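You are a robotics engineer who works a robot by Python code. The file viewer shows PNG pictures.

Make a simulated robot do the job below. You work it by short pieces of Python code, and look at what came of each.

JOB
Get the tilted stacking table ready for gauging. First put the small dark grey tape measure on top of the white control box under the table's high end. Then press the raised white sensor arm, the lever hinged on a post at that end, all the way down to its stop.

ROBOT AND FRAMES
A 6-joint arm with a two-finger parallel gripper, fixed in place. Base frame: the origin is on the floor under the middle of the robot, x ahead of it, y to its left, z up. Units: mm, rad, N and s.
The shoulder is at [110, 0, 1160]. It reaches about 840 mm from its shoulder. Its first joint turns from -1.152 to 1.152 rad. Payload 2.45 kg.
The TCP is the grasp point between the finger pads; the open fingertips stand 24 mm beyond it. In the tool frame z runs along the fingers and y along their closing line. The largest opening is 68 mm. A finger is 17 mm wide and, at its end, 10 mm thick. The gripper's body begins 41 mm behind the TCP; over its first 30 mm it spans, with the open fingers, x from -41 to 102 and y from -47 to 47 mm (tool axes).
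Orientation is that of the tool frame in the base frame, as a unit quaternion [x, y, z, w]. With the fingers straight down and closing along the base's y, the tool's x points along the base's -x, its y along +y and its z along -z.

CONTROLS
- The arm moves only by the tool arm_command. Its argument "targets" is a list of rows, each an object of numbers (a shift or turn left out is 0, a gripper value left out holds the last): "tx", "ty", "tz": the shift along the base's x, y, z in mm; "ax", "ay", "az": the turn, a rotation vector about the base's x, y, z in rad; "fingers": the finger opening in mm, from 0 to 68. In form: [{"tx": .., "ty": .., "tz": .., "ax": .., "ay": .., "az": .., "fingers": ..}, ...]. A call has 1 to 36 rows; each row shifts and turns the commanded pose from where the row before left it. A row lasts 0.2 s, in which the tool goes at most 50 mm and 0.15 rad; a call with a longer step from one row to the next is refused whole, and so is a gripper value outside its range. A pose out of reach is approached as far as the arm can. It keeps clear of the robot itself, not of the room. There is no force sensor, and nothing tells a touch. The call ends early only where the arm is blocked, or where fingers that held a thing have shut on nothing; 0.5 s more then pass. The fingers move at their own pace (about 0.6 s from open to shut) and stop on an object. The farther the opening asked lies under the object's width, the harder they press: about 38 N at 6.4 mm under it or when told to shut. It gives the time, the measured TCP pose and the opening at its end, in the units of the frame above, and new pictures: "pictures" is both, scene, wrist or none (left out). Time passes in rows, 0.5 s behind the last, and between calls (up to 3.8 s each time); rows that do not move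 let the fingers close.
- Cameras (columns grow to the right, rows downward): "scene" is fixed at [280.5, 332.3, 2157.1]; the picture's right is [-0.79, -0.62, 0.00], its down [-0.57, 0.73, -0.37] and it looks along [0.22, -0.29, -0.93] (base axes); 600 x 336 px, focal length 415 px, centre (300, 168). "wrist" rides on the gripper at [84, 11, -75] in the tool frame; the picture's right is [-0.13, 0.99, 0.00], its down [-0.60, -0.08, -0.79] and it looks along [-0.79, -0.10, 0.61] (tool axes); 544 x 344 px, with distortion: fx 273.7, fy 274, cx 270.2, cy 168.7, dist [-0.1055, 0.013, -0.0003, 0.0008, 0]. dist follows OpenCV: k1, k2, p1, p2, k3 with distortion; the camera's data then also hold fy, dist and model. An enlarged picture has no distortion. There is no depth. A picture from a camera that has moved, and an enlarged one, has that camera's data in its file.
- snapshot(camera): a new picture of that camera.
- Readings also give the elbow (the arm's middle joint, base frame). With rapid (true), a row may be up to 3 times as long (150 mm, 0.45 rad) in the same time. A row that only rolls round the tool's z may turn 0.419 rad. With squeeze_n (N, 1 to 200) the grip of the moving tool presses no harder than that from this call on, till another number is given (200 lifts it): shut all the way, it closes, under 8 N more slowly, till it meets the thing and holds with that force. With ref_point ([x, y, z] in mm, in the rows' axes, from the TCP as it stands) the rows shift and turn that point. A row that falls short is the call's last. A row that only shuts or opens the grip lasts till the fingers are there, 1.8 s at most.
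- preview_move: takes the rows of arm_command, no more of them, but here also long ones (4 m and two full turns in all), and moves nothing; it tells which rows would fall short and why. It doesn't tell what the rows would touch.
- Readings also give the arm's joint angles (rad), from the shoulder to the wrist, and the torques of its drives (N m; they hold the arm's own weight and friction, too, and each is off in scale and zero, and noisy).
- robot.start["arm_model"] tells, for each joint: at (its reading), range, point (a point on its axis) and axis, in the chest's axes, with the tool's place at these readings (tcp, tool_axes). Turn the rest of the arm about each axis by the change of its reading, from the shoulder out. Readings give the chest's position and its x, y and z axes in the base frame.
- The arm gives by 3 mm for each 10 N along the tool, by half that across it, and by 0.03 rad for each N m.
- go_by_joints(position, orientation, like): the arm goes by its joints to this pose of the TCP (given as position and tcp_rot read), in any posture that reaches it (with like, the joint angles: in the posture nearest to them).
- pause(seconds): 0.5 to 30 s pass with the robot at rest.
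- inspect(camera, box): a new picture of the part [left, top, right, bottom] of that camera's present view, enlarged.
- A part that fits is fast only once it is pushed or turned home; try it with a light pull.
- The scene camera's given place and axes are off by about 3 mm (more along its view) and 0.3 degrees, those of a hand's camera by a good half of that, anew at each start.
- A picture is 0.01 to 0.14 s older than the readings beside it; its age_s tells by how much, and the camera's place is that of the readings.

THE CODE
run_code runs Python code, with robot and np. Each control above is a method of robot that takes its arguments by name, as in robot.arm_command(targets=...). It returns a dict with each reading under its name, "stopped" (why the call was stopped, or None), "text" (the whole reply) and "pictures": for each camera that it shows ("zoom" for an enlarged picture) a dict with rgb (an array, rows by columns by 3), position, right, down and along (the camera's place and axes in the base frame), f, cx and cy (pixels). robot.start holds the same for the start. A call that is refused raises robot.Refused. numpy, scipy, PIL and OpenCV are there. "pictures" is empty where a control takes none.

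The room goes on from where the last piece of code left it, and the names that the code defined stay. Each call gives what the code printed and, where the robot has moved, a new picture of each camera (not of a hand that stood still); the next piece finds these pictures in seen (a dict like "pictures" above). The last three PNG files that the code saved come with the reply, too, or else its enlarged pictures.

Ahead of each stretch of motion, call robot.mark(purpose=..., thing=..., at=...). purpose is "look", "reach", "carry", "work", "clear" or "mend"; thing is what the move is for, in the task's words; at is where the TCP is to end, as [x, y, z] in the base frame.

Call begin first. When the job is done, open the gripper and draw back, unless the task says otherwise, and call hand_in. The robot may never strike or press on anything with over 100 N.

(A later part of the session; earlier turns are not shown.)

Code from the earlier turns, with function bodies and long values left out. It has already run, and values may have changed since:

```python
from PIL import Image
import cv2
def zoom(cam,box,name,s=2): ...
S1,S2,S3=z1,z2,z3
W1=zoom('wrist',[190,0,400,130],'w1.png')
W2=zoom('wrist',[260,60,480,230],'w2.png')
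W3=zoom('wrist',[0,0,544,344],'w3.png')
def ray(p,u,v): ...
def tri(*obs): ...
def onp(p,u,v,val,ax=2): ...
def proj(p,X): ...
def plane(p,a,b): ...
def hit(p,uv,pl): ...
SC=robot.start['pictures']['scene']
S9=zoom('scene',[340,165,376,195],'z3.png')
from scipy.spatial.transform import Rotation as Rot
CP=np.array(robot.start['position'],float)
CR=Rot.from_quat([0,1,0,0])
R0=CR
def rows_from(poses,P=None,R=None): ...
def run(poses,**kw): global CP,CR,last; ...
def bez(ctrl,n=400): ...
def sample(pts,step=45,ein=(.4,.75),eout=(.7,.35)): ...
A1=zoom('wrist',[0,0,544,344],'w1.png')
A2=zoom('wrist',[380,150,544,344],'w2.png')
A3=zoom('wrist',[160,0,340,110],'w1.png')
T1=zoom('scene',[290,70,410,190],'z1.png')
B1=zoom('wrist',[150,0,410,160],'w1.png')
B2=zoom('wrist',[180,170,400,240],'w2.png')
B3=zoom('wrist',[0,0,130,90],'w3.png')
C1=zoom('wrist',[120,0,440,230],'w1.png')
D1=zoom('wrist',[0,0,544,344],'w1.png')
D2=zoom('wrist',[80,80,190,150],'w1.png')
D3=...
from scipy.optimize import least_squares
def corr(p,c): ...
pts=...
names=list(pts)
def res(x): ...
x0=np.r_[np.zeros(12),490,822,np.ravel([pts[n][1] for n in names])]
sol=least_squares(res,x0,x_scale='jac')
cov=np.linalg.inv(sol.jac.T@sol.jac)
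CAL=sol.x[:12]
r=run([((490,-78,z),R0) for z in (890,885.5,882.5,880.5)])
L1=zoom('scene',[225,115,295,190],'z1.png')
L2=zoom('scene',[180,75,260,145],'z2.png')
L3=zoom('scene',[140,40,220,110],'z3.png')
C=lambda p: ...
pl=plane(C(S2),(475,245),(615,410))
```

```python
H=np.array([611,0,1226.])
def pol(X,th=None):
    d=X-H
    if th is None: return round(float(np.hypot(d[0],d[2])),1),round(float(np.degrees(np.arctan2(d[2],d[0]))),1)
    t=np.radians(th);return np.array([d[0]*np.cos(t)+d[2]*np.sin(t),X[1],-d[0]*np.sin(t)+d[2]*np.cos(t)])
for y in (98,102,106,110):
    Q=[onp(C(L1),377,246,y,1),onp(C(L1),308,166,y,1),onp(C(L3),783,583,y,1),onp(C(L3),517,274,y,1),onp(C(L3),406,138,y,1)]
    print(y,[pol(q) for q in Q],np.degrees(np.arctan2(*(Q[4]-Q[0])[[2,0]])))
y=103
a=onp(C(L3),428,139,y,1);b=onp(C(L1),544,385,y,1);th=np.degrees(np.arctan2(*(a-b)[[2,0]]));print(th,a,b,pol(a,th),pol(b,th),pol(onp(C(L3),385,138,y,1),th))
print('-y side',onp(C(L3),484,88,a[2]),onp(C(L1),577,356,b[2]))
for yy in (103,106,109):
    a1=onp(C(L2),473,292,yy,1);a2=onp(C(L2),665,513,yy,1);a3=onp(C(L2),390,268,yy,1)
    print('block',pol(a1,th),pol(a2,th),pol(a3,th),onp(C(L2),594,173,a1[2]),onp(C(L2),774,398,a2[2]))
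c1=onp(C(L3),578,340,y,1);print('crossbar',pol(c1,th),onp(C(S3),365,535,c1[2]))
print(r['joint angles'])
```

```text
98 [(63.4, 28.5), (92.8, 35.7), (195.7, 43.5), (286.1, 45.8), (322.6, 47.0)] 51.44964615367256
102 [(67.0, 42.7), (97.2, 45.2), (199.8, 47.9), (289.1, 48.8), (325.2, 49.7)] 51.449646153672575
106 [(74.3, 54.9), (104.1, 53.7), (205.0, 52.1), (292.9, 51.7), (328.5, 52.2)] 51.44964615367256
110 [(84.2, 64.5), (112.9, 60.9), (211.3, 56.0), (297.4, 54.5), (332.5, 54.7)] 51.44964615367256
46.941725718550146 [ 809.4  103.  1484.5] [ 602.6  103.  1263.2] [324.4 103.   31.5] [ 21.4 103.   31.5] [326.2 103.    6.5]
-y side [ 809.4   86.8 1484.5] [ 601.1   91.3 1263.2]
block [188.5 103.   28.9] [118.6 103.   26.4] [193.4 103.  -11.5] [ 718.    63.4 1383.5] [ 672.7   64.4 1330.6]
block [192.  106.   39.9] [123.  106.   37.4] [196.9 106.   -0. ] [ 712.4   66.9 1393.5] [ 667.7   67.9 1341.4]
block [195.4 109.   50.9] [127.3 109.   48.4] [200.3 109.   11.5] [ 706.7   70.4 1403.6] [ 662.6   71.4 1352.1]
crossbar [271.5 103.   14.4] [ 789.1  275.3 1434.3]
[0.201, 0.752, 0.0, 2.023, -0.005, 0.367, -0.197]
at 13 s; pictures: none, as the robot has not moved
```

```python
TH0=51.4
for yy in (106,109):
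    print([pol(onp(C(L2),*uv,yy,1),TH0) for uv in [(473,292),(665,513),(390,268)]])
print(pol(onp(C(L3),428,139,105,1),TH0),pol(onp(C(L3),385,138,105,1),TH0))
def Rt(phi,roll=90): return Rot.from_euler('y',-phi,degrees=True)*Rot.from_euler('z',roll,degrees=True)*R0
def phi_of(th): return float(np.interp(th,[-30,-21,10,TH0],[22,22,22,45]))
def press_pose(th,h,rc=165,y=89):
    t=np.radians(th);e=np.array([np.cos(t),0,np.sin(t)]);n=np.array([-np.sin(t),0,np.cos(t)])
    R=Rt(phi_of(th));M=R.as_matrix()
    tip=H+[0,y,0]+rc*e+(h+8*abs(M[:,1]@n))*n
    return tip-24*M[:,2],R
PRE,RP=press_pose(TH0,35+45);print(PRE)
UP=np.array([488,-80,975.])
B=bez([UP,(480,-95,1200),(450,-110,1480),(540,89,1500),PRE])
P,w=sample(B,step=44,ein=(.7,),eout=(.7,.4))
ss=lambda x:np.clip(x,0,1)**2*(3-2*np.clip(x,0,1))
APP=[(p,Rt(45*ss((x-.3)/.7),90*np.clip(x/.9,0,1)),0 if x>.15 else None) for p,x in zip(P,w)]
for a in APP: print(a[0],a[1].as_matrix()[:,0].round(2).tolist())
OUT=[((490,-78,884.5),R0,58),((490,-78,884.5),R0,58),((490,-78,900),R0),((490,-78,935),R0),(UP,R0)]
print(robot.preview_move(targets=rows_from(OUT+APP+[press_pose(t,33) for t in (51,40,30,20,10,0,-10,-21,-28)]))['text'])
robot.mark(purpose='clear',thing='tape measure',at=UP.tolist())
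r=run([((490,-78,884),R0),((490,-78,884),R0,58)]+OUT[2:])
T5=zoom('scene',[305,160,365,205],'z1.png')
```

```text
[array([194.5, 106. ,  24.9]), array([125.5, 106. ,  27.7]), array([196.3, 106. , -15.3])]
[array([198.8, 109. ,  35.6]), array([130.7, 109. ,  38.4]), array([200.6, 109. ,  -4.1])]
[327.6 105.   13.4] [327.5 105.  -11.5]
[ 633.8   89.  1422.4]
[ 486.8  -82.  1005.7] [-1.0, -0.08, -0.0]
[ 484.8  -84.4 1049.5] [-0.98, -0.2, -0.0]
[ 482.8  -86.1 1093.4] [-0.95, -0.31, -0.0]
[ 481.1  -86.5 1137.3] [-0.91, -0.42, -0.0]
[ 479.9  -85.3 1181.3] [-0.85, -0.53, -0.0]
[ 479.6  -82.2 1225.1] [-0.78, -0.62, -0.03]
[ 480.4  -76.4 1268.7] [-0.7, -0.71, -0.07]
[ 483.1  -67.4 1311.6] [-0.6, -0.79, -0.11]
[ 488.3  -54.1 1353.1] [-0.5, -0.86, -0.15]
[ 497.2  -35.6 1391.9] [-0.38, -0.91, -0.16]
[ 511.5  -10.8 1425.2] [-0.26, -0.95, -0.15]
[ 532.6   19.6 1448.4] [-0.15, -0.98, -0.11]
[ 561.1   51.7 1456.7] [-0.06, -1.0, -0.05]
[ 595.    77.6 1447.9] [-0.0, -1.0, -0.0]
[ 619.9   87.4 1433.1] [-0.0, -1.0, -0.0]
[ 633.8   89.  1422.4] [-0.0, -1.0, -0.0]
would fall short: row 26 (row 26: the arm is stretched; short by 6.0 mm and 0.017 rad; another posture of the arm reaches the last pose)
t: 14.5
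position: [486.8, -80.5, 975.5]
tcp_rot: [0.001, 1.0, -0.002, 0.0]
width: 57.8
joint angles: [0.209, 0.49, 0.0, 2.077, -0.003, 0.572, -0.206]
joint torques: [-0.23, -11.69, 0.37, -2.32, -0.04, 0.02, 0.04]
elbow: [280.3, -36.0, 1426.0]
joints allow a turn about the tool's z of: [3.142, -2.793]
chest position: [110.9, 0.2, 1159.6]
chest axes: [[1.0, 0.0, 0.0], [0.0, 1.0, 0.0], [0.0, 0.0, 1.0]]
stopped None err [-1.2 -0.5  0.5]
z1.png (336, 600, 3) 3096.7 38.7 59.7
at 15 s; pictures: scene, wrist, z1.png
```

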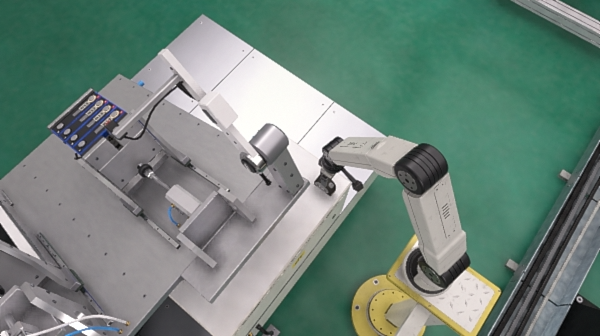

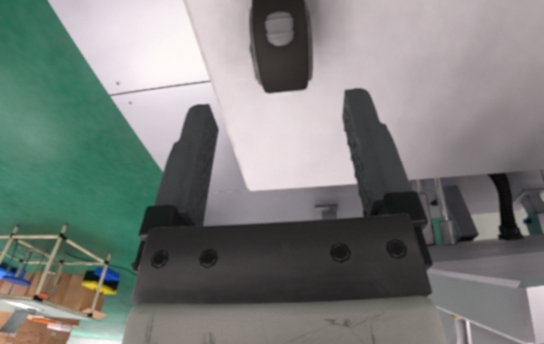

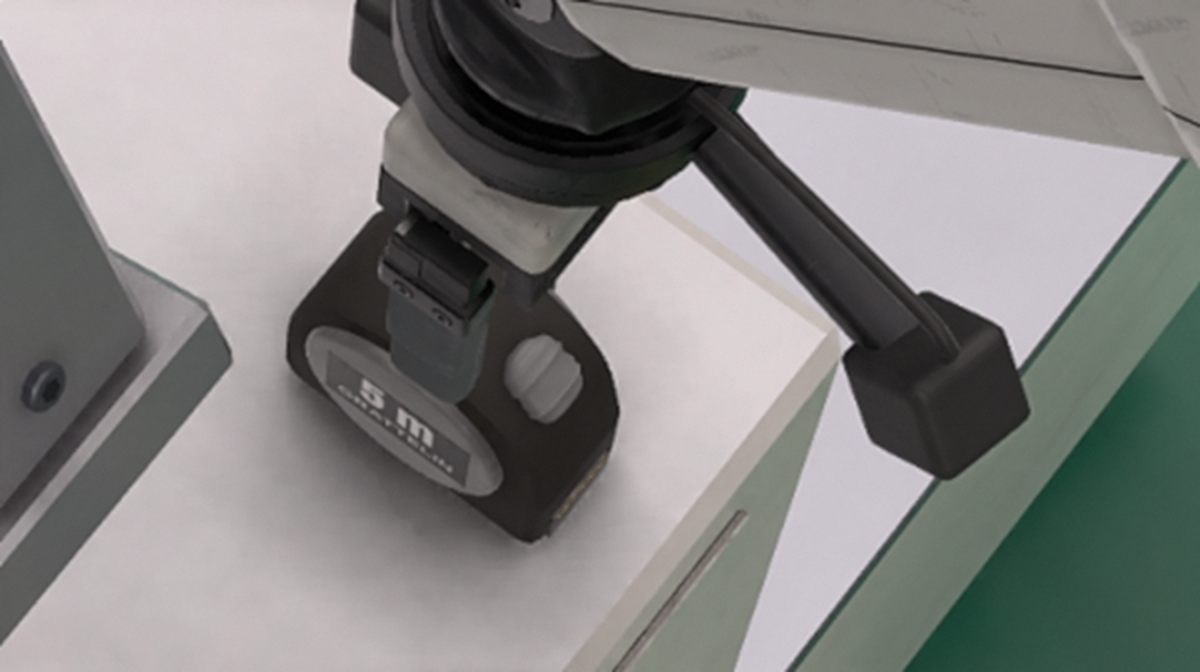

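```python
def phi_of(th): return float(np.interp(th,[-30,-21,0,20,TH0],[22,25,33,39,48]))
for t in (51,40,30,20,10,0,-10,-21,-28):
    p,R=press_pose(t,33);wv=p-177*R.as_matrix()[:,2];print(t,p,round(np.linalg.norm(wv-[110,0,1160])))
PRE,RP=press_pose(TH0,35+40)
B=bez([UP,(480,-95,1200),(450,-110,1470),(540,89,1490),PRE])
P,w=sample(B,step=44,ein=(.7,),eout=(.7,.4))
APP=[(p,Rt(48*ss((x-.3)/.7),90*np.clip(x/.95,0,1)),0 if x>.15 else None) for p,x in zip(P,w)]
print(max(np.linalg.norm([q['ax'],q['ay'],q['az']]) for q in rows_from(APP)))
pv=robot.preview_move(targets=rows_from(APP+[press_pose(t,33) for t in (51,40,30,20,10,0,-10,-21,-28)]))['text'];print(pv)
if 'every row' in pv:
    robot.mark(purpose='reach',thing='white sensor arm',at=PRE.tolist())
    r=run(APP)
    F1=zoom('wrist',[0,0,544,344],'w1.png')
    T6=zoom('scene',[170,60,310,180],'z1.png')
```

```text
51 [ 671.1   89.  1391.4] 561
40 [ 698.9   89.  1374.9] 583
30 [ 720.6   89.  1356.4] 598
20 [ 738.8   89.  1334.5] 611
10 [ 753.   89. 1310.] 620
0 [ 762.9   89.  1283.5] 626
-10 [ 768.4   89.  1255.8] 631
-21 [ 768.8   89.  1224.8] 632
-28 [ 765.8   89.  1205.3] 630
0.16400017538306397
every row is in reach
Traceback (most recent call last):
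  File "code21", line 13, in <module>
    r=run(APP)
  File "code8", line 15, in run
    last=robot.arm_command(targets=rows,**kw)
Refused: row 9 steps farther than a row can; nothing moved
at 15 s; pictures: scene, wrist
```

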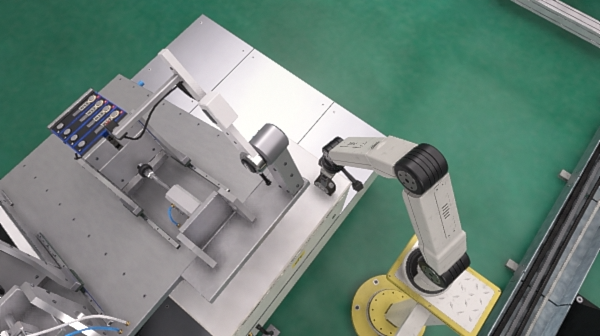

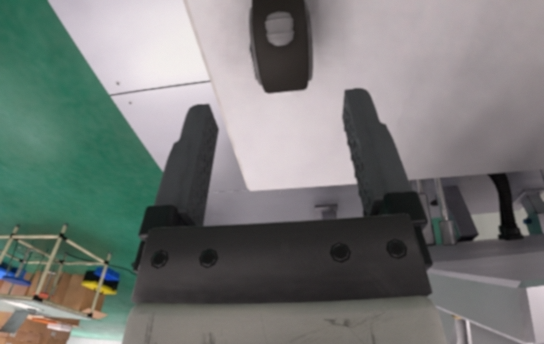

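```python
P,w=sample(B,step=38,ein=(.7,),eout=(.7,.4))
APP=[(p,Rt(48*ss((x-.3)/.7),90*np.clip(x/.97,0,1)),0 if x>.1 else None) for p,x in zip(P,w)]
print(max(np.linalg.norm([q['ax'],q['ay'],q['az']]) for q in rows_from(APP)))
robot.mark(purpose='reach',thing='white sensor arm',at=PRE.tolist())
r=run(APP)
F1=zoom('wrist',[0,0,544,344],'w1.png')
F2=zoom('wrist',[150,0,410,160],'w2.png')
T6=zoom('scene',[170,60,310,180],'z1.png')
```

```text
0.13537396027088214
t: 18.7
position: [636.4, 88.5, 1417.3]
tcp_rot: [-0.647, 0.647, -0.285, 0.287]
width: 0.1
joint angles: [-0.222, 0.122, 0.0, 1.342, -0.213, 0.869, -1.281]
joint torques: [0.13, -11.21, 0.34, -3.95, -0.12, -0.85, 0.02]
elbow: [176.4, 14.6, 1469.7]
joints allow a turn about the tool's z of: [4.189, -1.745]
chest position: [110.9, 0.2, 1159.6]
chest axes: [[1.0, 0.0, 0.0], [0.0, 1.0, 0.0], [0.0, 0.0, 1.0]]
stopped None err [-0.7 -0.5 -0.8]
w1.png (346, 544, 3) 230.5 271.0 168.8
w2.png (346, 544, 3) 534.5 250.9 358.0
z1.png (336, 600, 3) 1161.3 468.0 302.4
at 19 s; pictures: scene, wrist, w1.png, w2.png, z1.png
```

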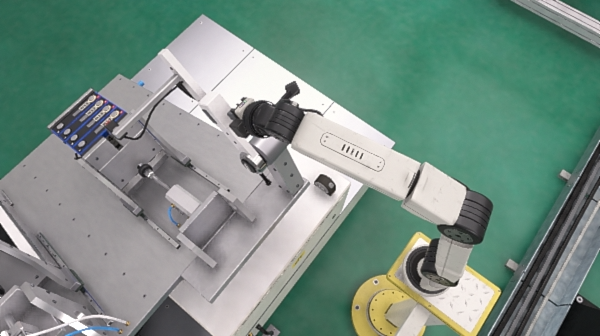

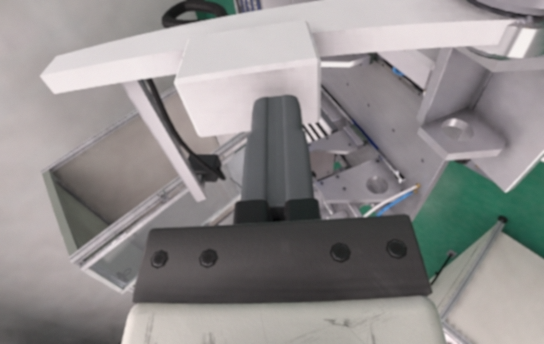

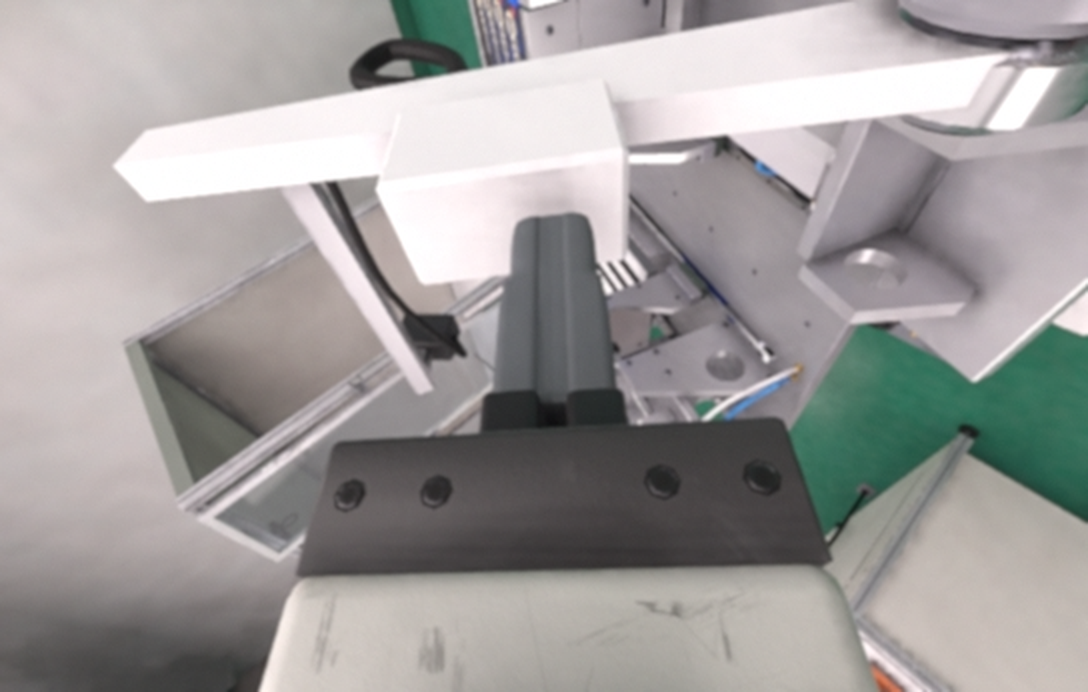

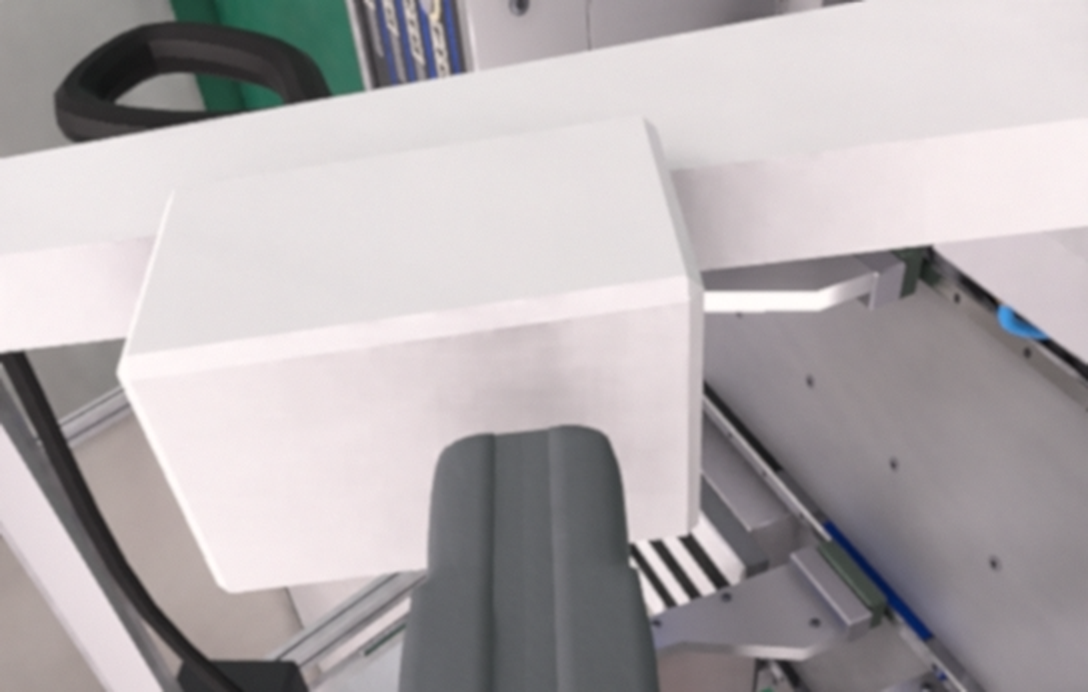

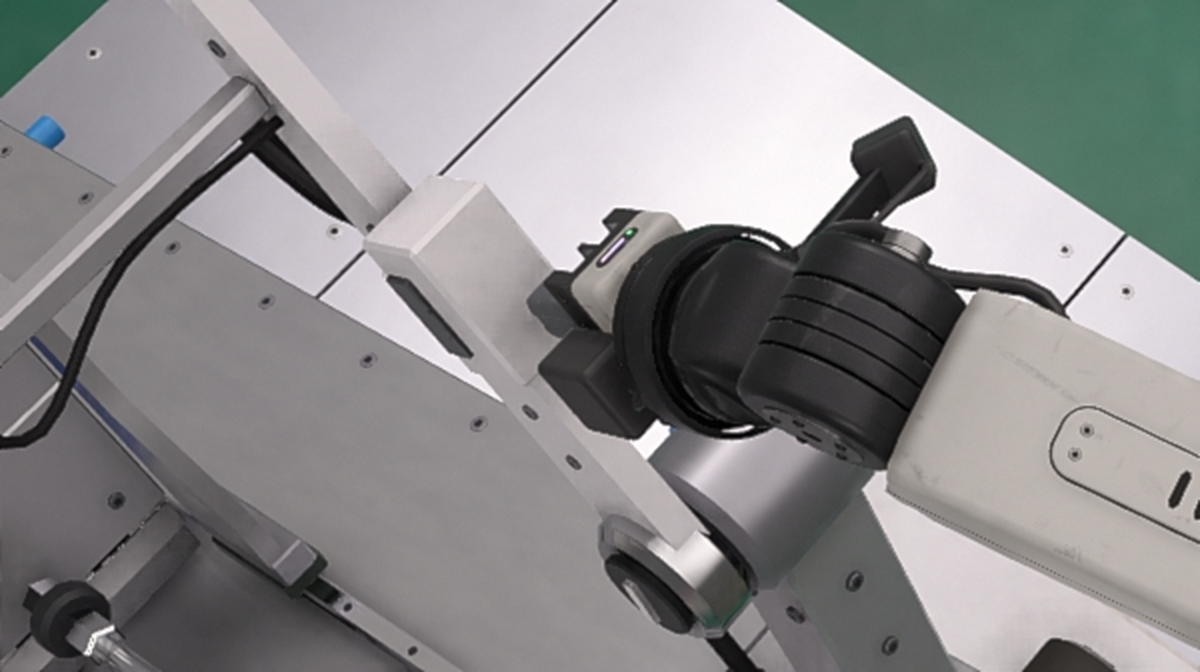

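```python
for nm,a,b in [('out -y',(128,383),(594,175)),('out +y',(230,592),(475,293)),('in -y',(688,303),(773,398)),('in +y',(687,531),(665,513))]:
    X,e=tri((C(F2),*a),(C(L2),*b));print(nm,X,e,pol(X,TH0))
for nm,a,b in [('tip -y',(115,166),(484,88)),('tip +y',(147,201),(428,139)),('tip low -y',(145,131),(438,88))]:
    X,e=tri((C(F1),*a),(C(L3),*b));print(nm,X,e,pol(X,TH0))
X,e=tri((C(F1),965,107),(C(L1),544,385));print('root',X,e,pol(X,TH0))
X,e=tri((C(F1),420,393),(C(S3),358,530));print('crossbar end',X,e,pol(X,TH0))
```

```text
out -y [ 695.4   77.6 1423.5] [0.2, 0.2] [207.   77.6  57.3]
out +y [ 695.6  114.8 1423.3] [0.0, 0.0] [207.  114.8  56.9]
in -y [ 653.3   77.9 1370.2] [0.9, 0.9] [139.1  77.9  56.9]
in +y [ 652.9  114.5 1370.4] [0.9, 0.9] [139.  114.5  57.3]
tip -y [ 813.3   84.3 1480.3] [0.9, 0.9] [324.9  84.3   0.6]
tip +y [ 813.3  100.5 1480.6] [1.2, 1.2] [325.2 100.5   0.8]
tip low -y [ 833.7   84.2 1464.2] [1.2, 1.2] [325.1  84.2 -25.5]
root [ 604.1  100.  1253.3] [1.9, 1.9] [ 17.1 100.   22.4]
crossbar end [ 787.2  277.5 1437.3] [3.2, 3.2] [275.1 277.5  -5.9]
at 19 s; pictures: none, as the robot has not moved
```

```python
def phi_of(th): return float(np.interp(th,[-30,-21,0,20,TH0],[27,30,37,42,48]))
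pp=lambda t,h=57: press_pose(t,h,rc=171,y=95)
print(robot.preview_move(targets=rows_from([pp(t) for t in (51,40,30,20,10,0,-10,-21,-28)]))['text'])
def give(th):
    t=np.radians(th);e=np.array(last['position'])-CP
    ang=(Rot.from_quat(last['tcp_rot'])*CR.inv()).as_rotvec()
    g=e@[-np.sin(t),0,np.cos(t)]
    print('theta',th,'give normal',round(g,1),'radial',round(e@[np.cos(t),0,np.sin(t)],1),'rot',ang.round(3).tolist());return g
robot.mark(purpose='work',thing='white sensor arm',at=pp(-19)[0].tolist())
r=run([pp(TH0,66),pp(TH0,58)]+[pp(t) for t in np.linspace(49.5,34,7)])
give(34)
F3=zoom('wrist',[0,0,544,344],'w1.png')
T7=zoom('scene',[120,50,310,180],'z1.png')
```

```text
every row is in reach
t: 21.0
position: [701.2, 95.0, 1389.7]
tcp_rot: [0.653, -0.653, 0.272, -0.271]
width: 0.1
joint angles: [-0.202, 0.361, 0.0, 1.093, -0.18, 0.918, -1.316]
joint torques: [-0.79, -10.15, 0.37, -2.51, 0.09, -0.22, 0.05]
elbow: [246.8, 27.9, 1444.3]
joints allow a turn about the tool's z of: [4.189, -1.571]
chest position: [110.9, 0.2, 1159.6]
chest axes: [[1.0, 0.0, 0.0], [0.0, 1.0, 0.0], [0.0, 0.0, 1.0]]
stopped None err [-2.   0.   2.5]
theta 34 give normal 3.2 radial -0.2 rot [-0.001, -0.008, -0.001]
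w1.png (346, 544, 3) 230.5 271.0 168.8
z1.png (336, 600, 3) 1071.9 519.7 305.0
at 21 s; pictures: scene, wrist, w1.png, z1.png
```

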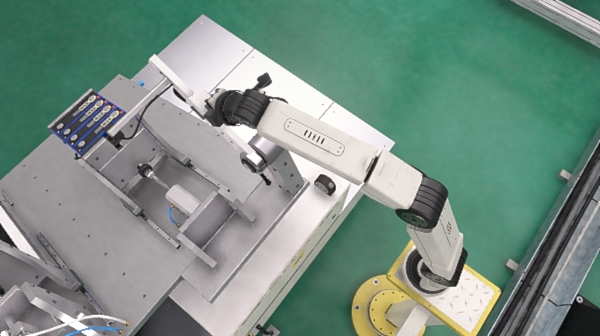

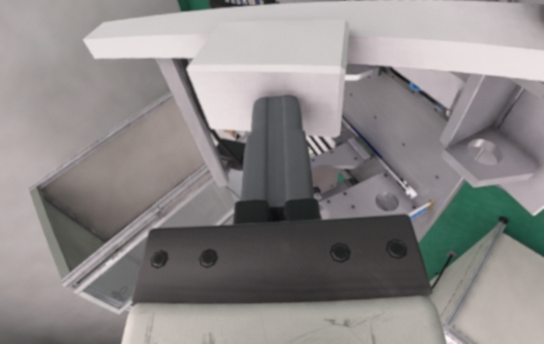

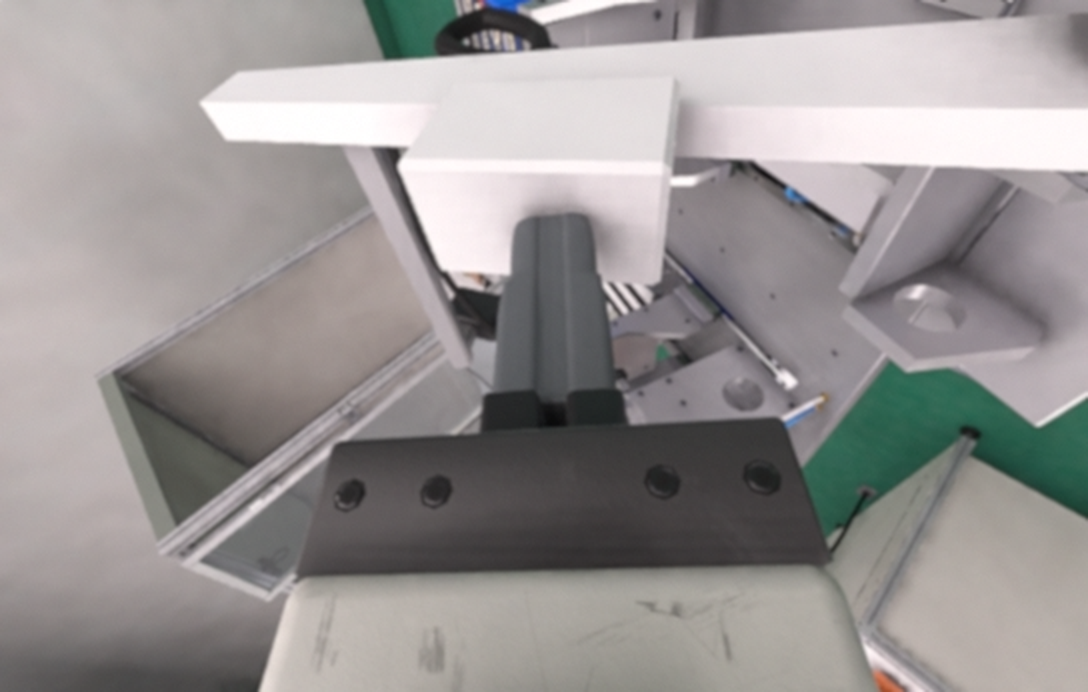

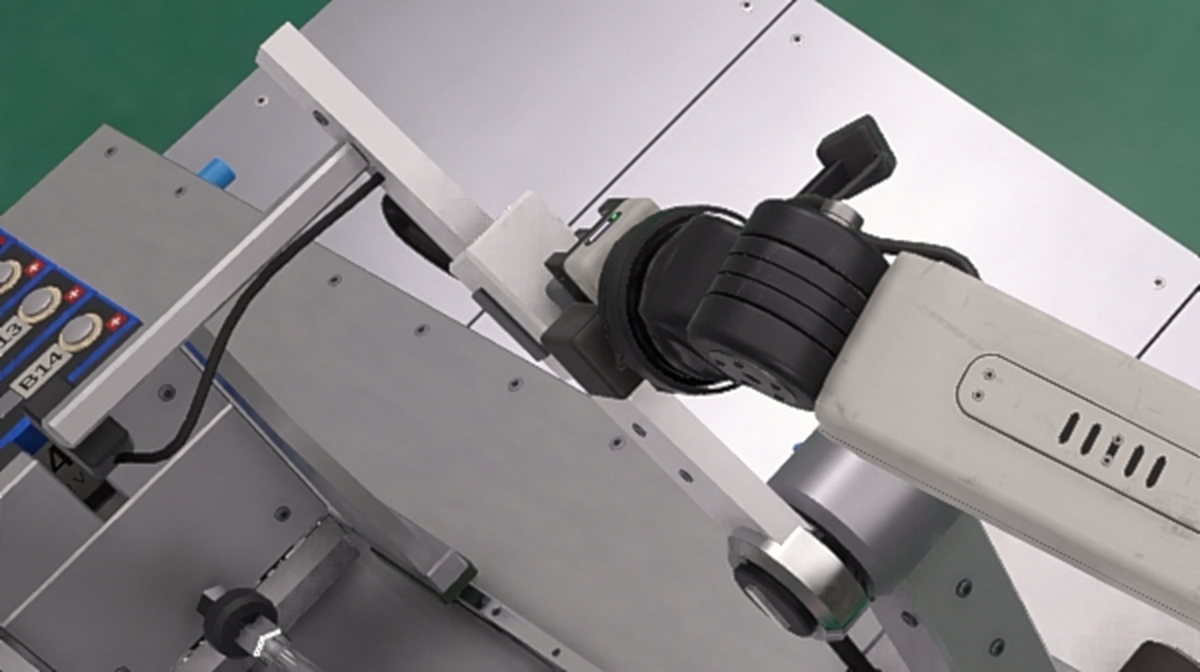

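```python
import io,contextlib
th=34.;gprev=3.2
while th>-27:
    st=float(np.interp(th,[-15,5,34],[3.6,4.6,6]))
    with contextlib.redirect_stdout(io.StringIO()):
        r=run([pp(t) for t in np.linspace(th,th-st,4)[1:]])
    th=round(th-st,2);g=give(th);print('   ',r['joint torques'],r['stopped'])
    if g>5.5 or r['stopped']: break
F4=zoom('wrist',[0,0,544,344],'w1.png')
T8=zoom('scene',[120,60,310,200],'z1.png')
```

```text
theta 28.0 give normal 1.9 radial -0.2 rot [0.002, -0.006, 0.002]
    [-0.32, -11.43, 0.3, -2.94, -0.12, 0.11, -0.08] None
theta 22.29 give normal 0.7 radial -0.1 rot [0.002, -0.006, 0.002]
    [-0.06, -13.04, 0.36, -2.94, -0.15, -0.25, 0.01] None
theta 16.86 give normal -0.5 radial -0.8 rot [0.002, -0.001, 0.002]
    [0.02, -14.0, 0.32, -3.11, -0.13, -0.33, 0.01] None
theta 11.69 give normal -0.1 radial -1.2 rot [-0.002, -0.0, 0.001]
    [-0.52, -15.4, 0.37, -3.51, -0.02, -0.7, 0.02] None
theta 6.77 give normal 0.6 radial -1.0 rot [-0.004, -0.002, 0.002]
    [0.03, -15.91, 0.38, -3.43, -0.15, -0.51, -0.01] None
theta 2.08 give normal -1.0 radial -0.4 rot [-0.004, -0.002, 0.002]
    [-0.47, -15.9, 0.37, -3.7, 0.01, -0.57, 0.01] None
theta -2.37 give normal -0.3 radial 0.1 rot [0.004, 0.001, 0.001]
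    [-0.21, -16.83, 0.37, -3.53, -0.05, -0.59, -0.02] None
theta -6.6 give normal -0.7 radial -1.3 rot [0.002, -0.005, 0.004]
    [-0.22, -17.85, 0.38, -3.52, -0.07, -0.38, 0.0] None
theta -10.62 give normal 6.5 radial -5.0 rot [0.001, -0.012, 0.0]
    [0.3, -8.17, 0.33, -0.78, -0.1, -0.01, 0.03] None
w1.png (346, 544, 3) 230.5 271.0 168.8
z1.png (336, 600, 3) 995.4 504.0 259.2
at 31 s; pictures: scene, wrist, w1.png, z1.png
```

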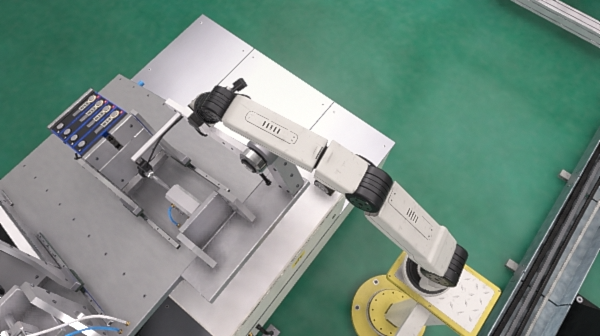

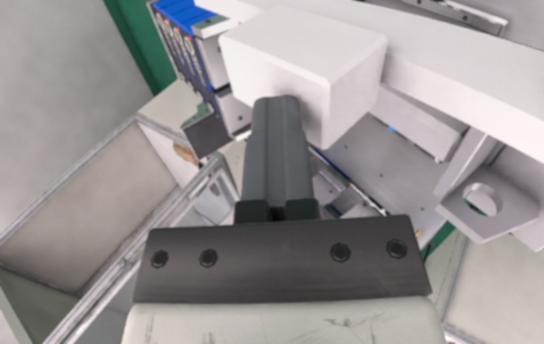

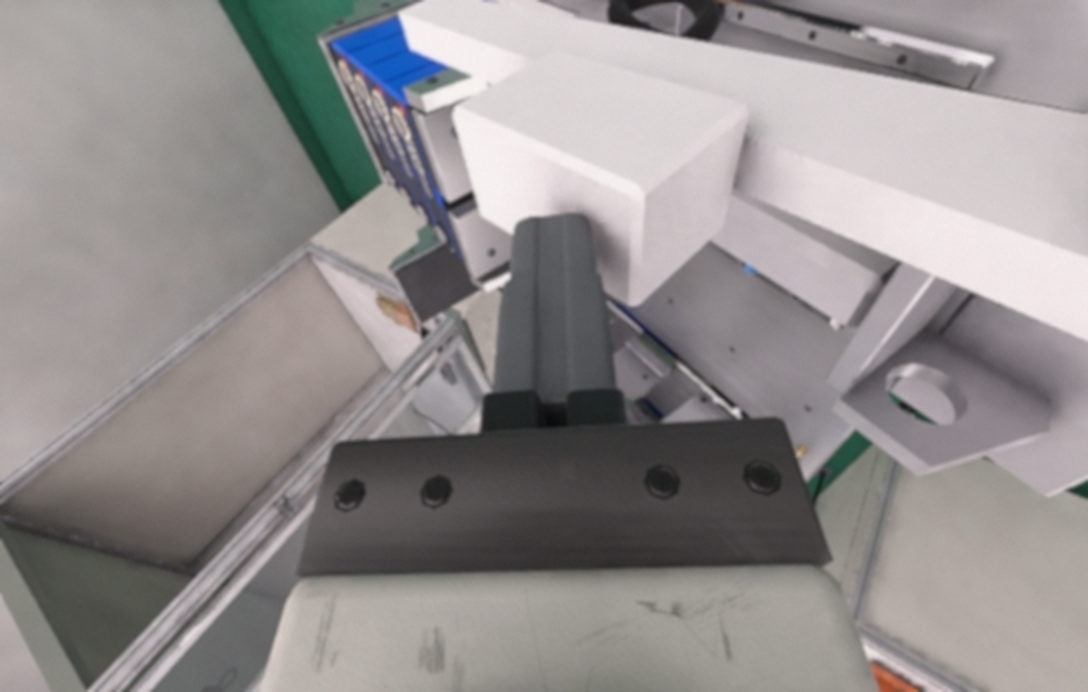

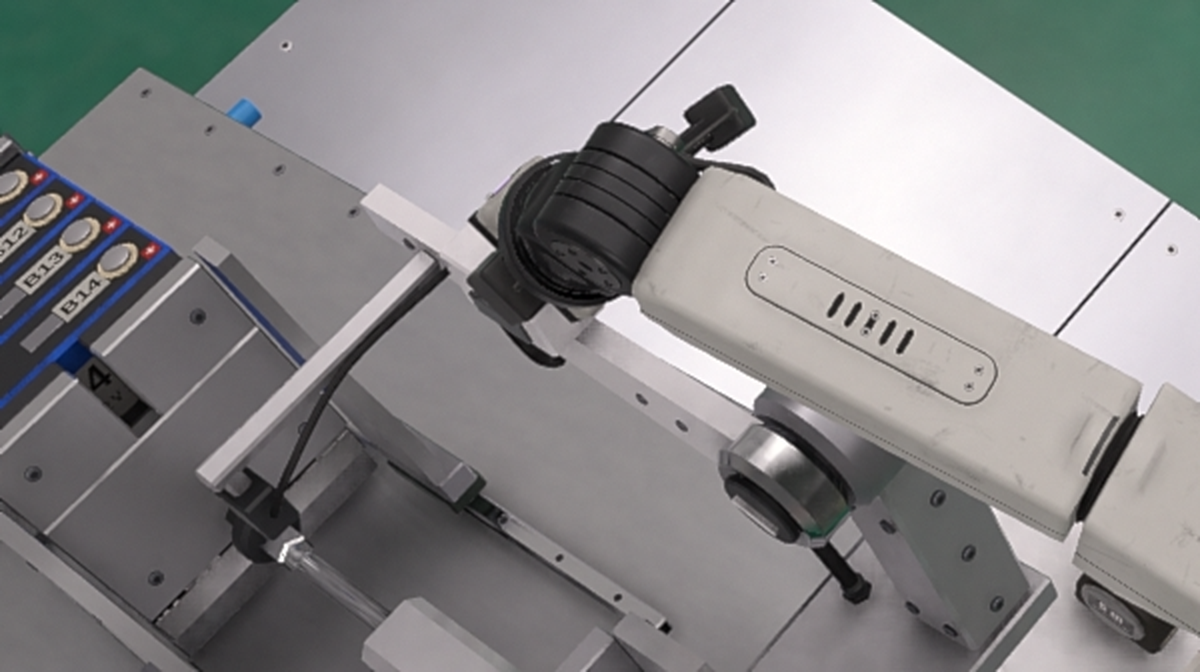

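```python
U1=zoom('scene',[125,95,215,175],'z1.png')
r=run([pp(-11.2),pp(-11.9)]);give(-11.9)
U2=zoom('scene',[125,95,215,175],'z2.png')
def lever_pt(rr,y,h,th):
    t=np.radians(th);return H+[rr*np.cos(t)-h*np.sin(t),y,rr*np.sin(t)+h*np.cos(t)]
for t in (-7,-8,-9,-10,-12): print(t,proj(C(U2),lever_pt(325,84.3,.6,t)),proj(C(U2),lever_pt(275,277.5,-6,t)))
def shift(a,b,c,rad=18):
    u,v=int(c[0]/2),int(c[1]/2);g=lambda p:cv2.cvtColor(p['rgb'],cv2.COLOR_RGB2GRAY)[v-rad:v+rad,u-rad:u+rad].astype(np.float32)
    return cv2.findTransformECC(g(a),g(b),np.eye(2,3,dtype=np.float32),cv2.MOTION_TRANSLATION)[1][:,2]*2
K1=proj(C(U2),lever_pt(325,90,0,-8.6));K2=proj(C(U2),lever_pt(275,277.5,-6,-8.6))
print(shift(U1,U2,K1),shift(U1,U2,K2))
```

```text
z1.png (336, 600, 3) 1741.9 846.0 306.6
t: 31.4
position: [773.9, 96.9, 1283.0]
tcp_rot: [0.678, -0.676, 0.202, -0.205]
width: 0.1
joint angles: [-0.166, 0.744, 0.0, 0.745, -0.099, 1.077, -1.386]
joint torques: [0.54, -3.4, 0.38, 0.11, -0.21, 0.03, -0.07]
elbow: [343.4, 38.0, 1374.2]
joints allow a turn about the tool's z of: [4.363, -1.571]
chest position: [110.4, 0.2, 1159.6]
chest axes: [[1.0, 0.0, 0.0004], [0.0, 1.0, 0.0], [-0.0004, 0.0, 1.0]]
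stopped None err [-4.3  1.9 10.8]
theta -11.9 give normal 9.7 radial -6.4 rot [0.003, -0.007, 0.004]
z2.png (336, 600, 3) 1741.9 846.0 306.6
-7 [587.1  -1.6] [256.1 519.3]
-8 [593.8   8.8] [263.7 526.8]
-9 [600.7  19.2] [271.5 534.3]
-10 [607.7  29.7] [279.3 541.9]
-12 [622.1  50.8] [295.3 557.4]
Traceback (most recent call last):
  File "code26", line 12, in <module>
    print(shift(U1,U2,K1),shift(U1,U2,K2))
          ~~~~~^^^^^^^^^^
  File "code26", line 10, in shift
    return cv2.findTransformECC(g(a),g(b),np.eye(2,3,dtype=np.float32),cv2.MOTION_TRANSLATION)[1][:,2]*2
           ~~~~~~~~~~~~~~~~~~~~^^^^^^^^^^^^^^^^^^^^^^^^^^^^^^^^^^^^^^^^^^^^^^^^^^^^^^^^^^^^^^^
cv2.error: OpenCV(4.12.0) /io/opencv/modules/video/src/ecc.cpp:374: error: (-215:Assertion failed) !src.empty() in function 'findTransformECC'
at 31 s; pictures: scene, wrist, z1.png, z2.png
```

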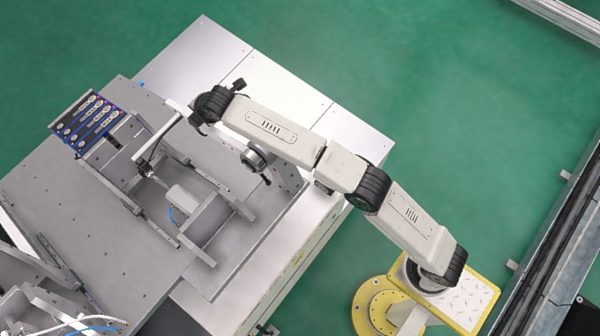

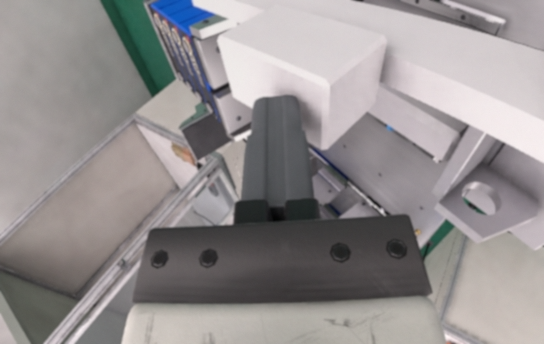

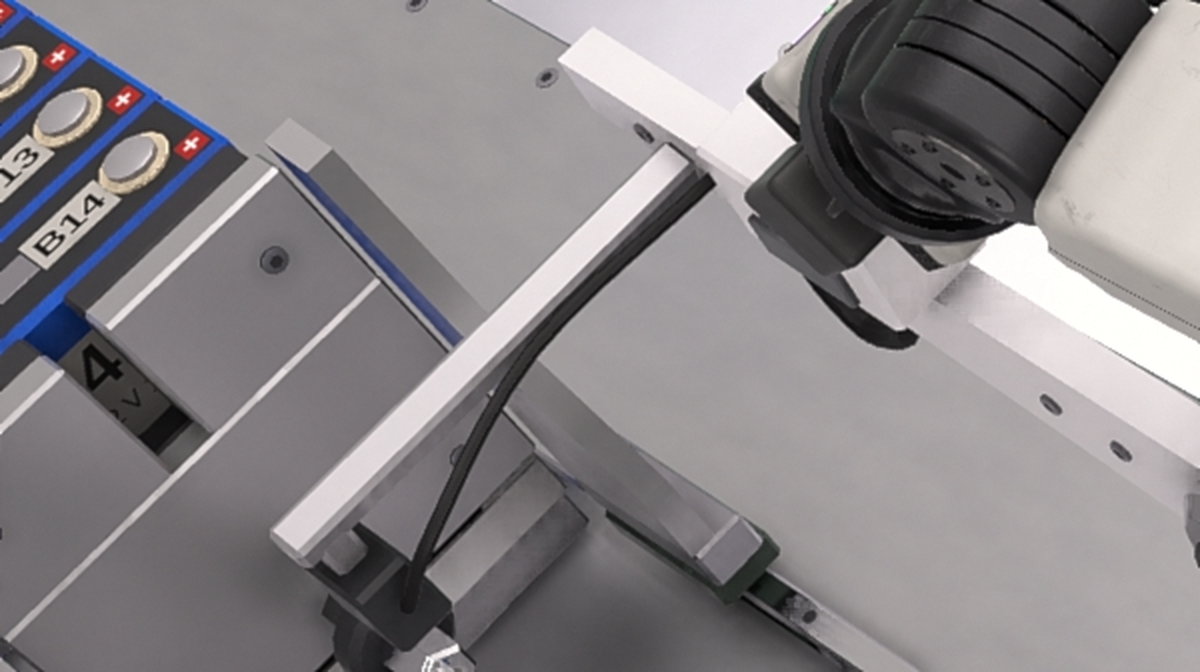

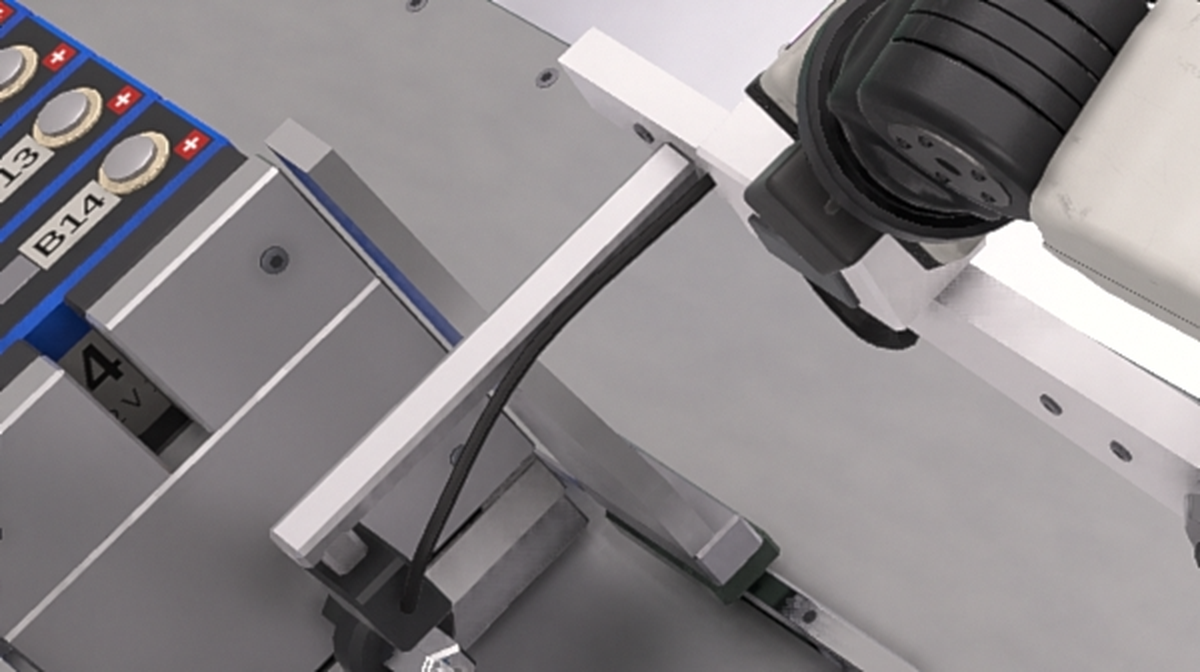

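```python
END=np.array([610,70,1440.])
B=bez([CP,CP+[-25,0,75],(700,85,1420),END])
P,w=sample(B,step=42,ein=(.3,.7),eout=(.7,.35))
Rk=CR
robot.mark(purpose='clear',thing='white sensor arm',at=END.tolist())
r=run([(p,Rk,68 if x>.3 else None) for p,x in zip(P,w)])
U3=zoom('scene',[125,95,215,175],'z1.png')
print(shift(U1,U2,(590,60)),shift(U2,U3,(590,60)),shift(U2,U3,(295,540)))
T9=zoom('scene',[290,150,380,220],'z2.png')
a=cv2.GaussianBlur(SC['rgb'],(3,3),0).astype(int);b=cv2.GaussianBlur(robot.snapshot(camera='scene')['pictures']['scene']['rgb'],(3,3),0).astype(int)
Image.fromarray(np.clip(abs(a-b)*3,0,255).astype(np.uint8)).resize((1200,672)).save('z3.png')
```

```text
t: 33.3
position: [608.7, 70.3, 1440.1]
tcp_rot: [0.678, -0.677, 0.202, -0.202]
width: 68.0
joint angles: [-0.173, 0.183, 0.0, 1.11, -0.098, 1.278, -1.4]
joint torques: [-0.22, -10.61, 0.35, -3.89, -0.11, -0.52, 0.02]
elbow: [193.9, 13.8, 1467.0]
joints allow a turn about the tool's z of: [4.363, -1.571]
chest position: [110.9, 0.2, 1159.6]
chest axes: [[1.0, 0.0, 0.0], [0.0, 1.0, 0.0], [0.0, 0.0, 1.0]]
stopped None err [-1.3  0.3  0.1]
z1.png (336, 600, 3) 1741.9 846.0 306.6
[-0. -0.] [0. 0.] [ 0.2 -0. ]
z2.png (336, 600, 3) 1990.7 132.0 86.4
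at 33 s; pictures: scene, wrist, z1.png, z2.png, z3.png
```

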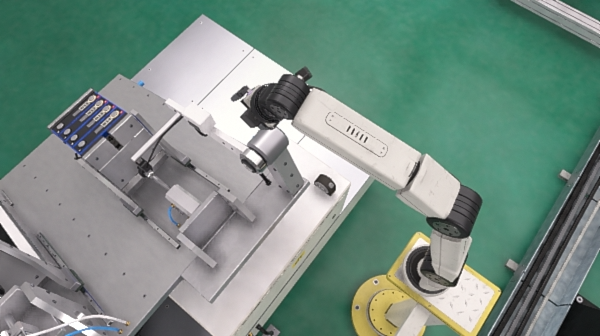

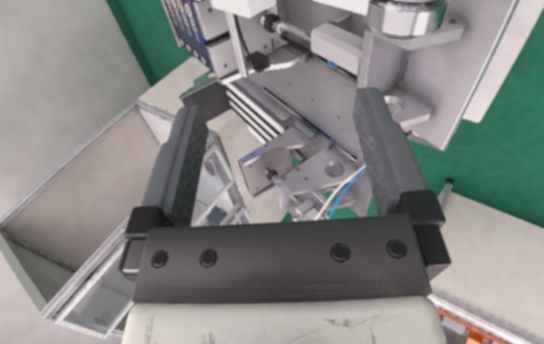

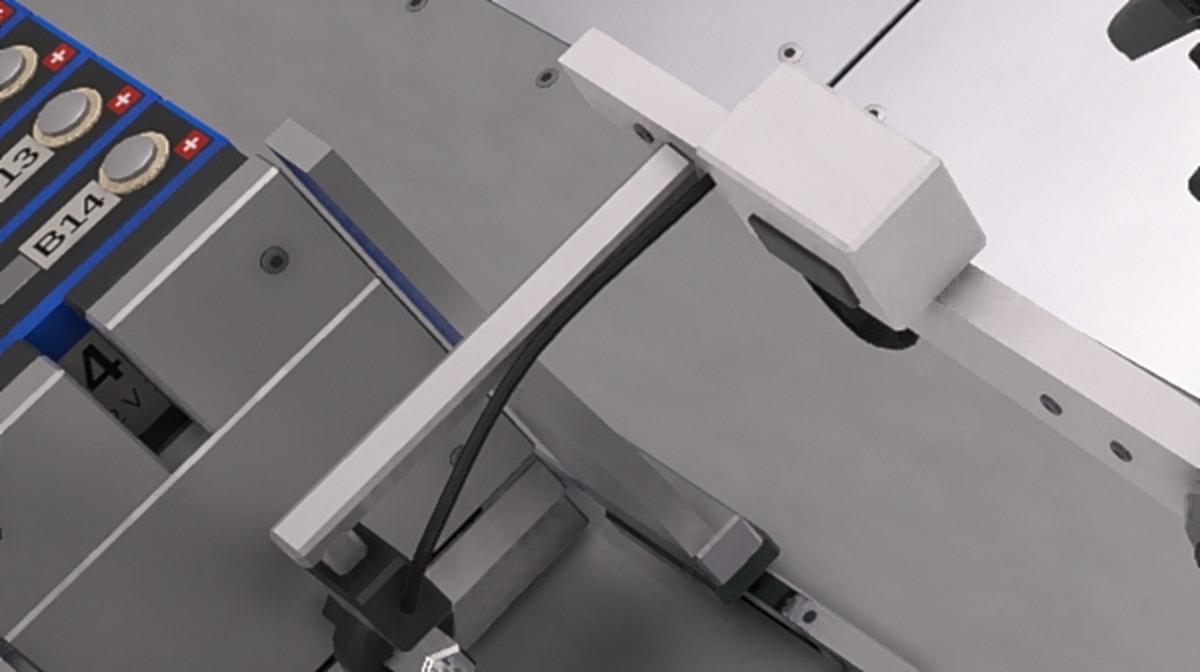

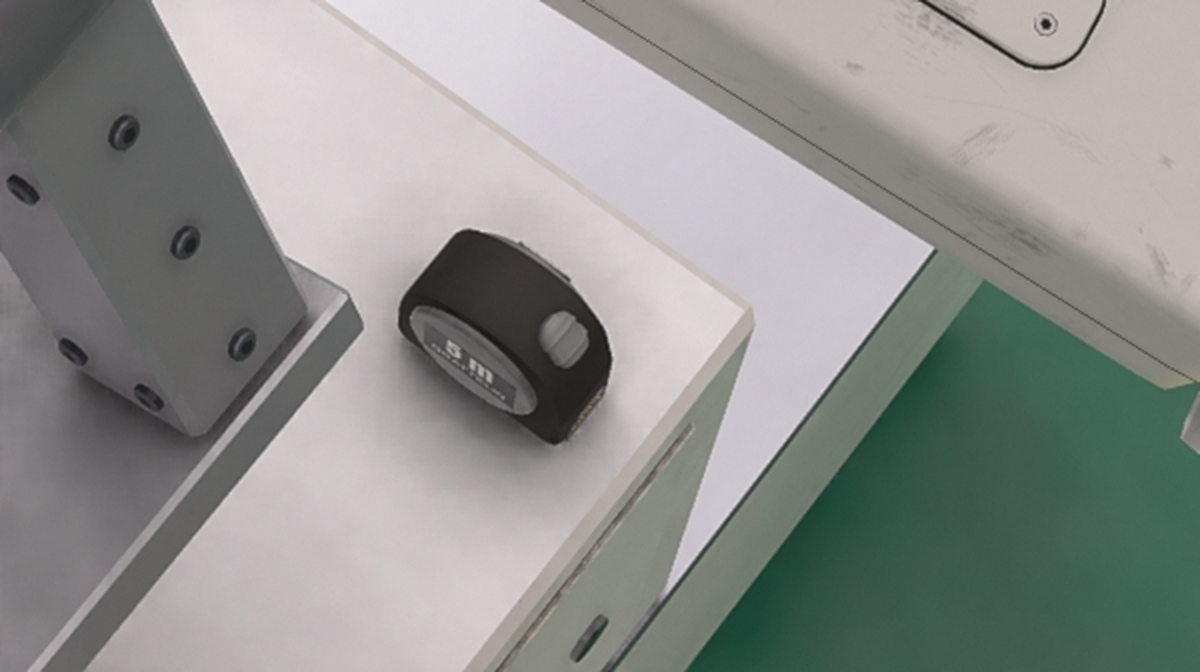

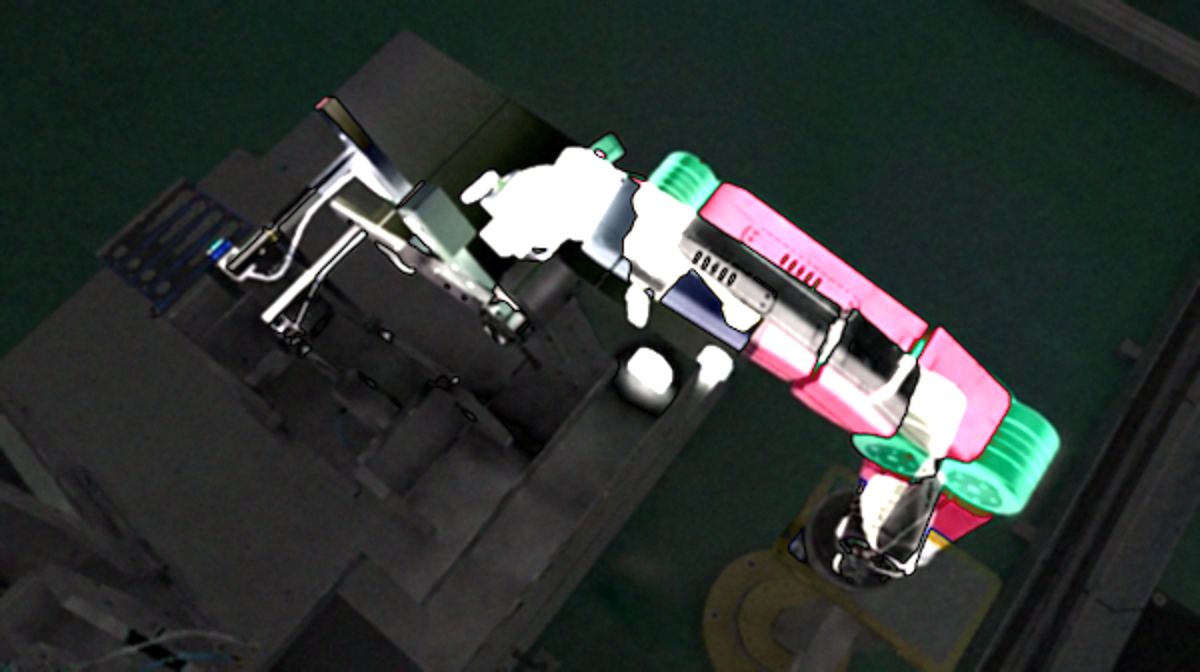

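Request:
hand_in()

```text
Handed in.
```

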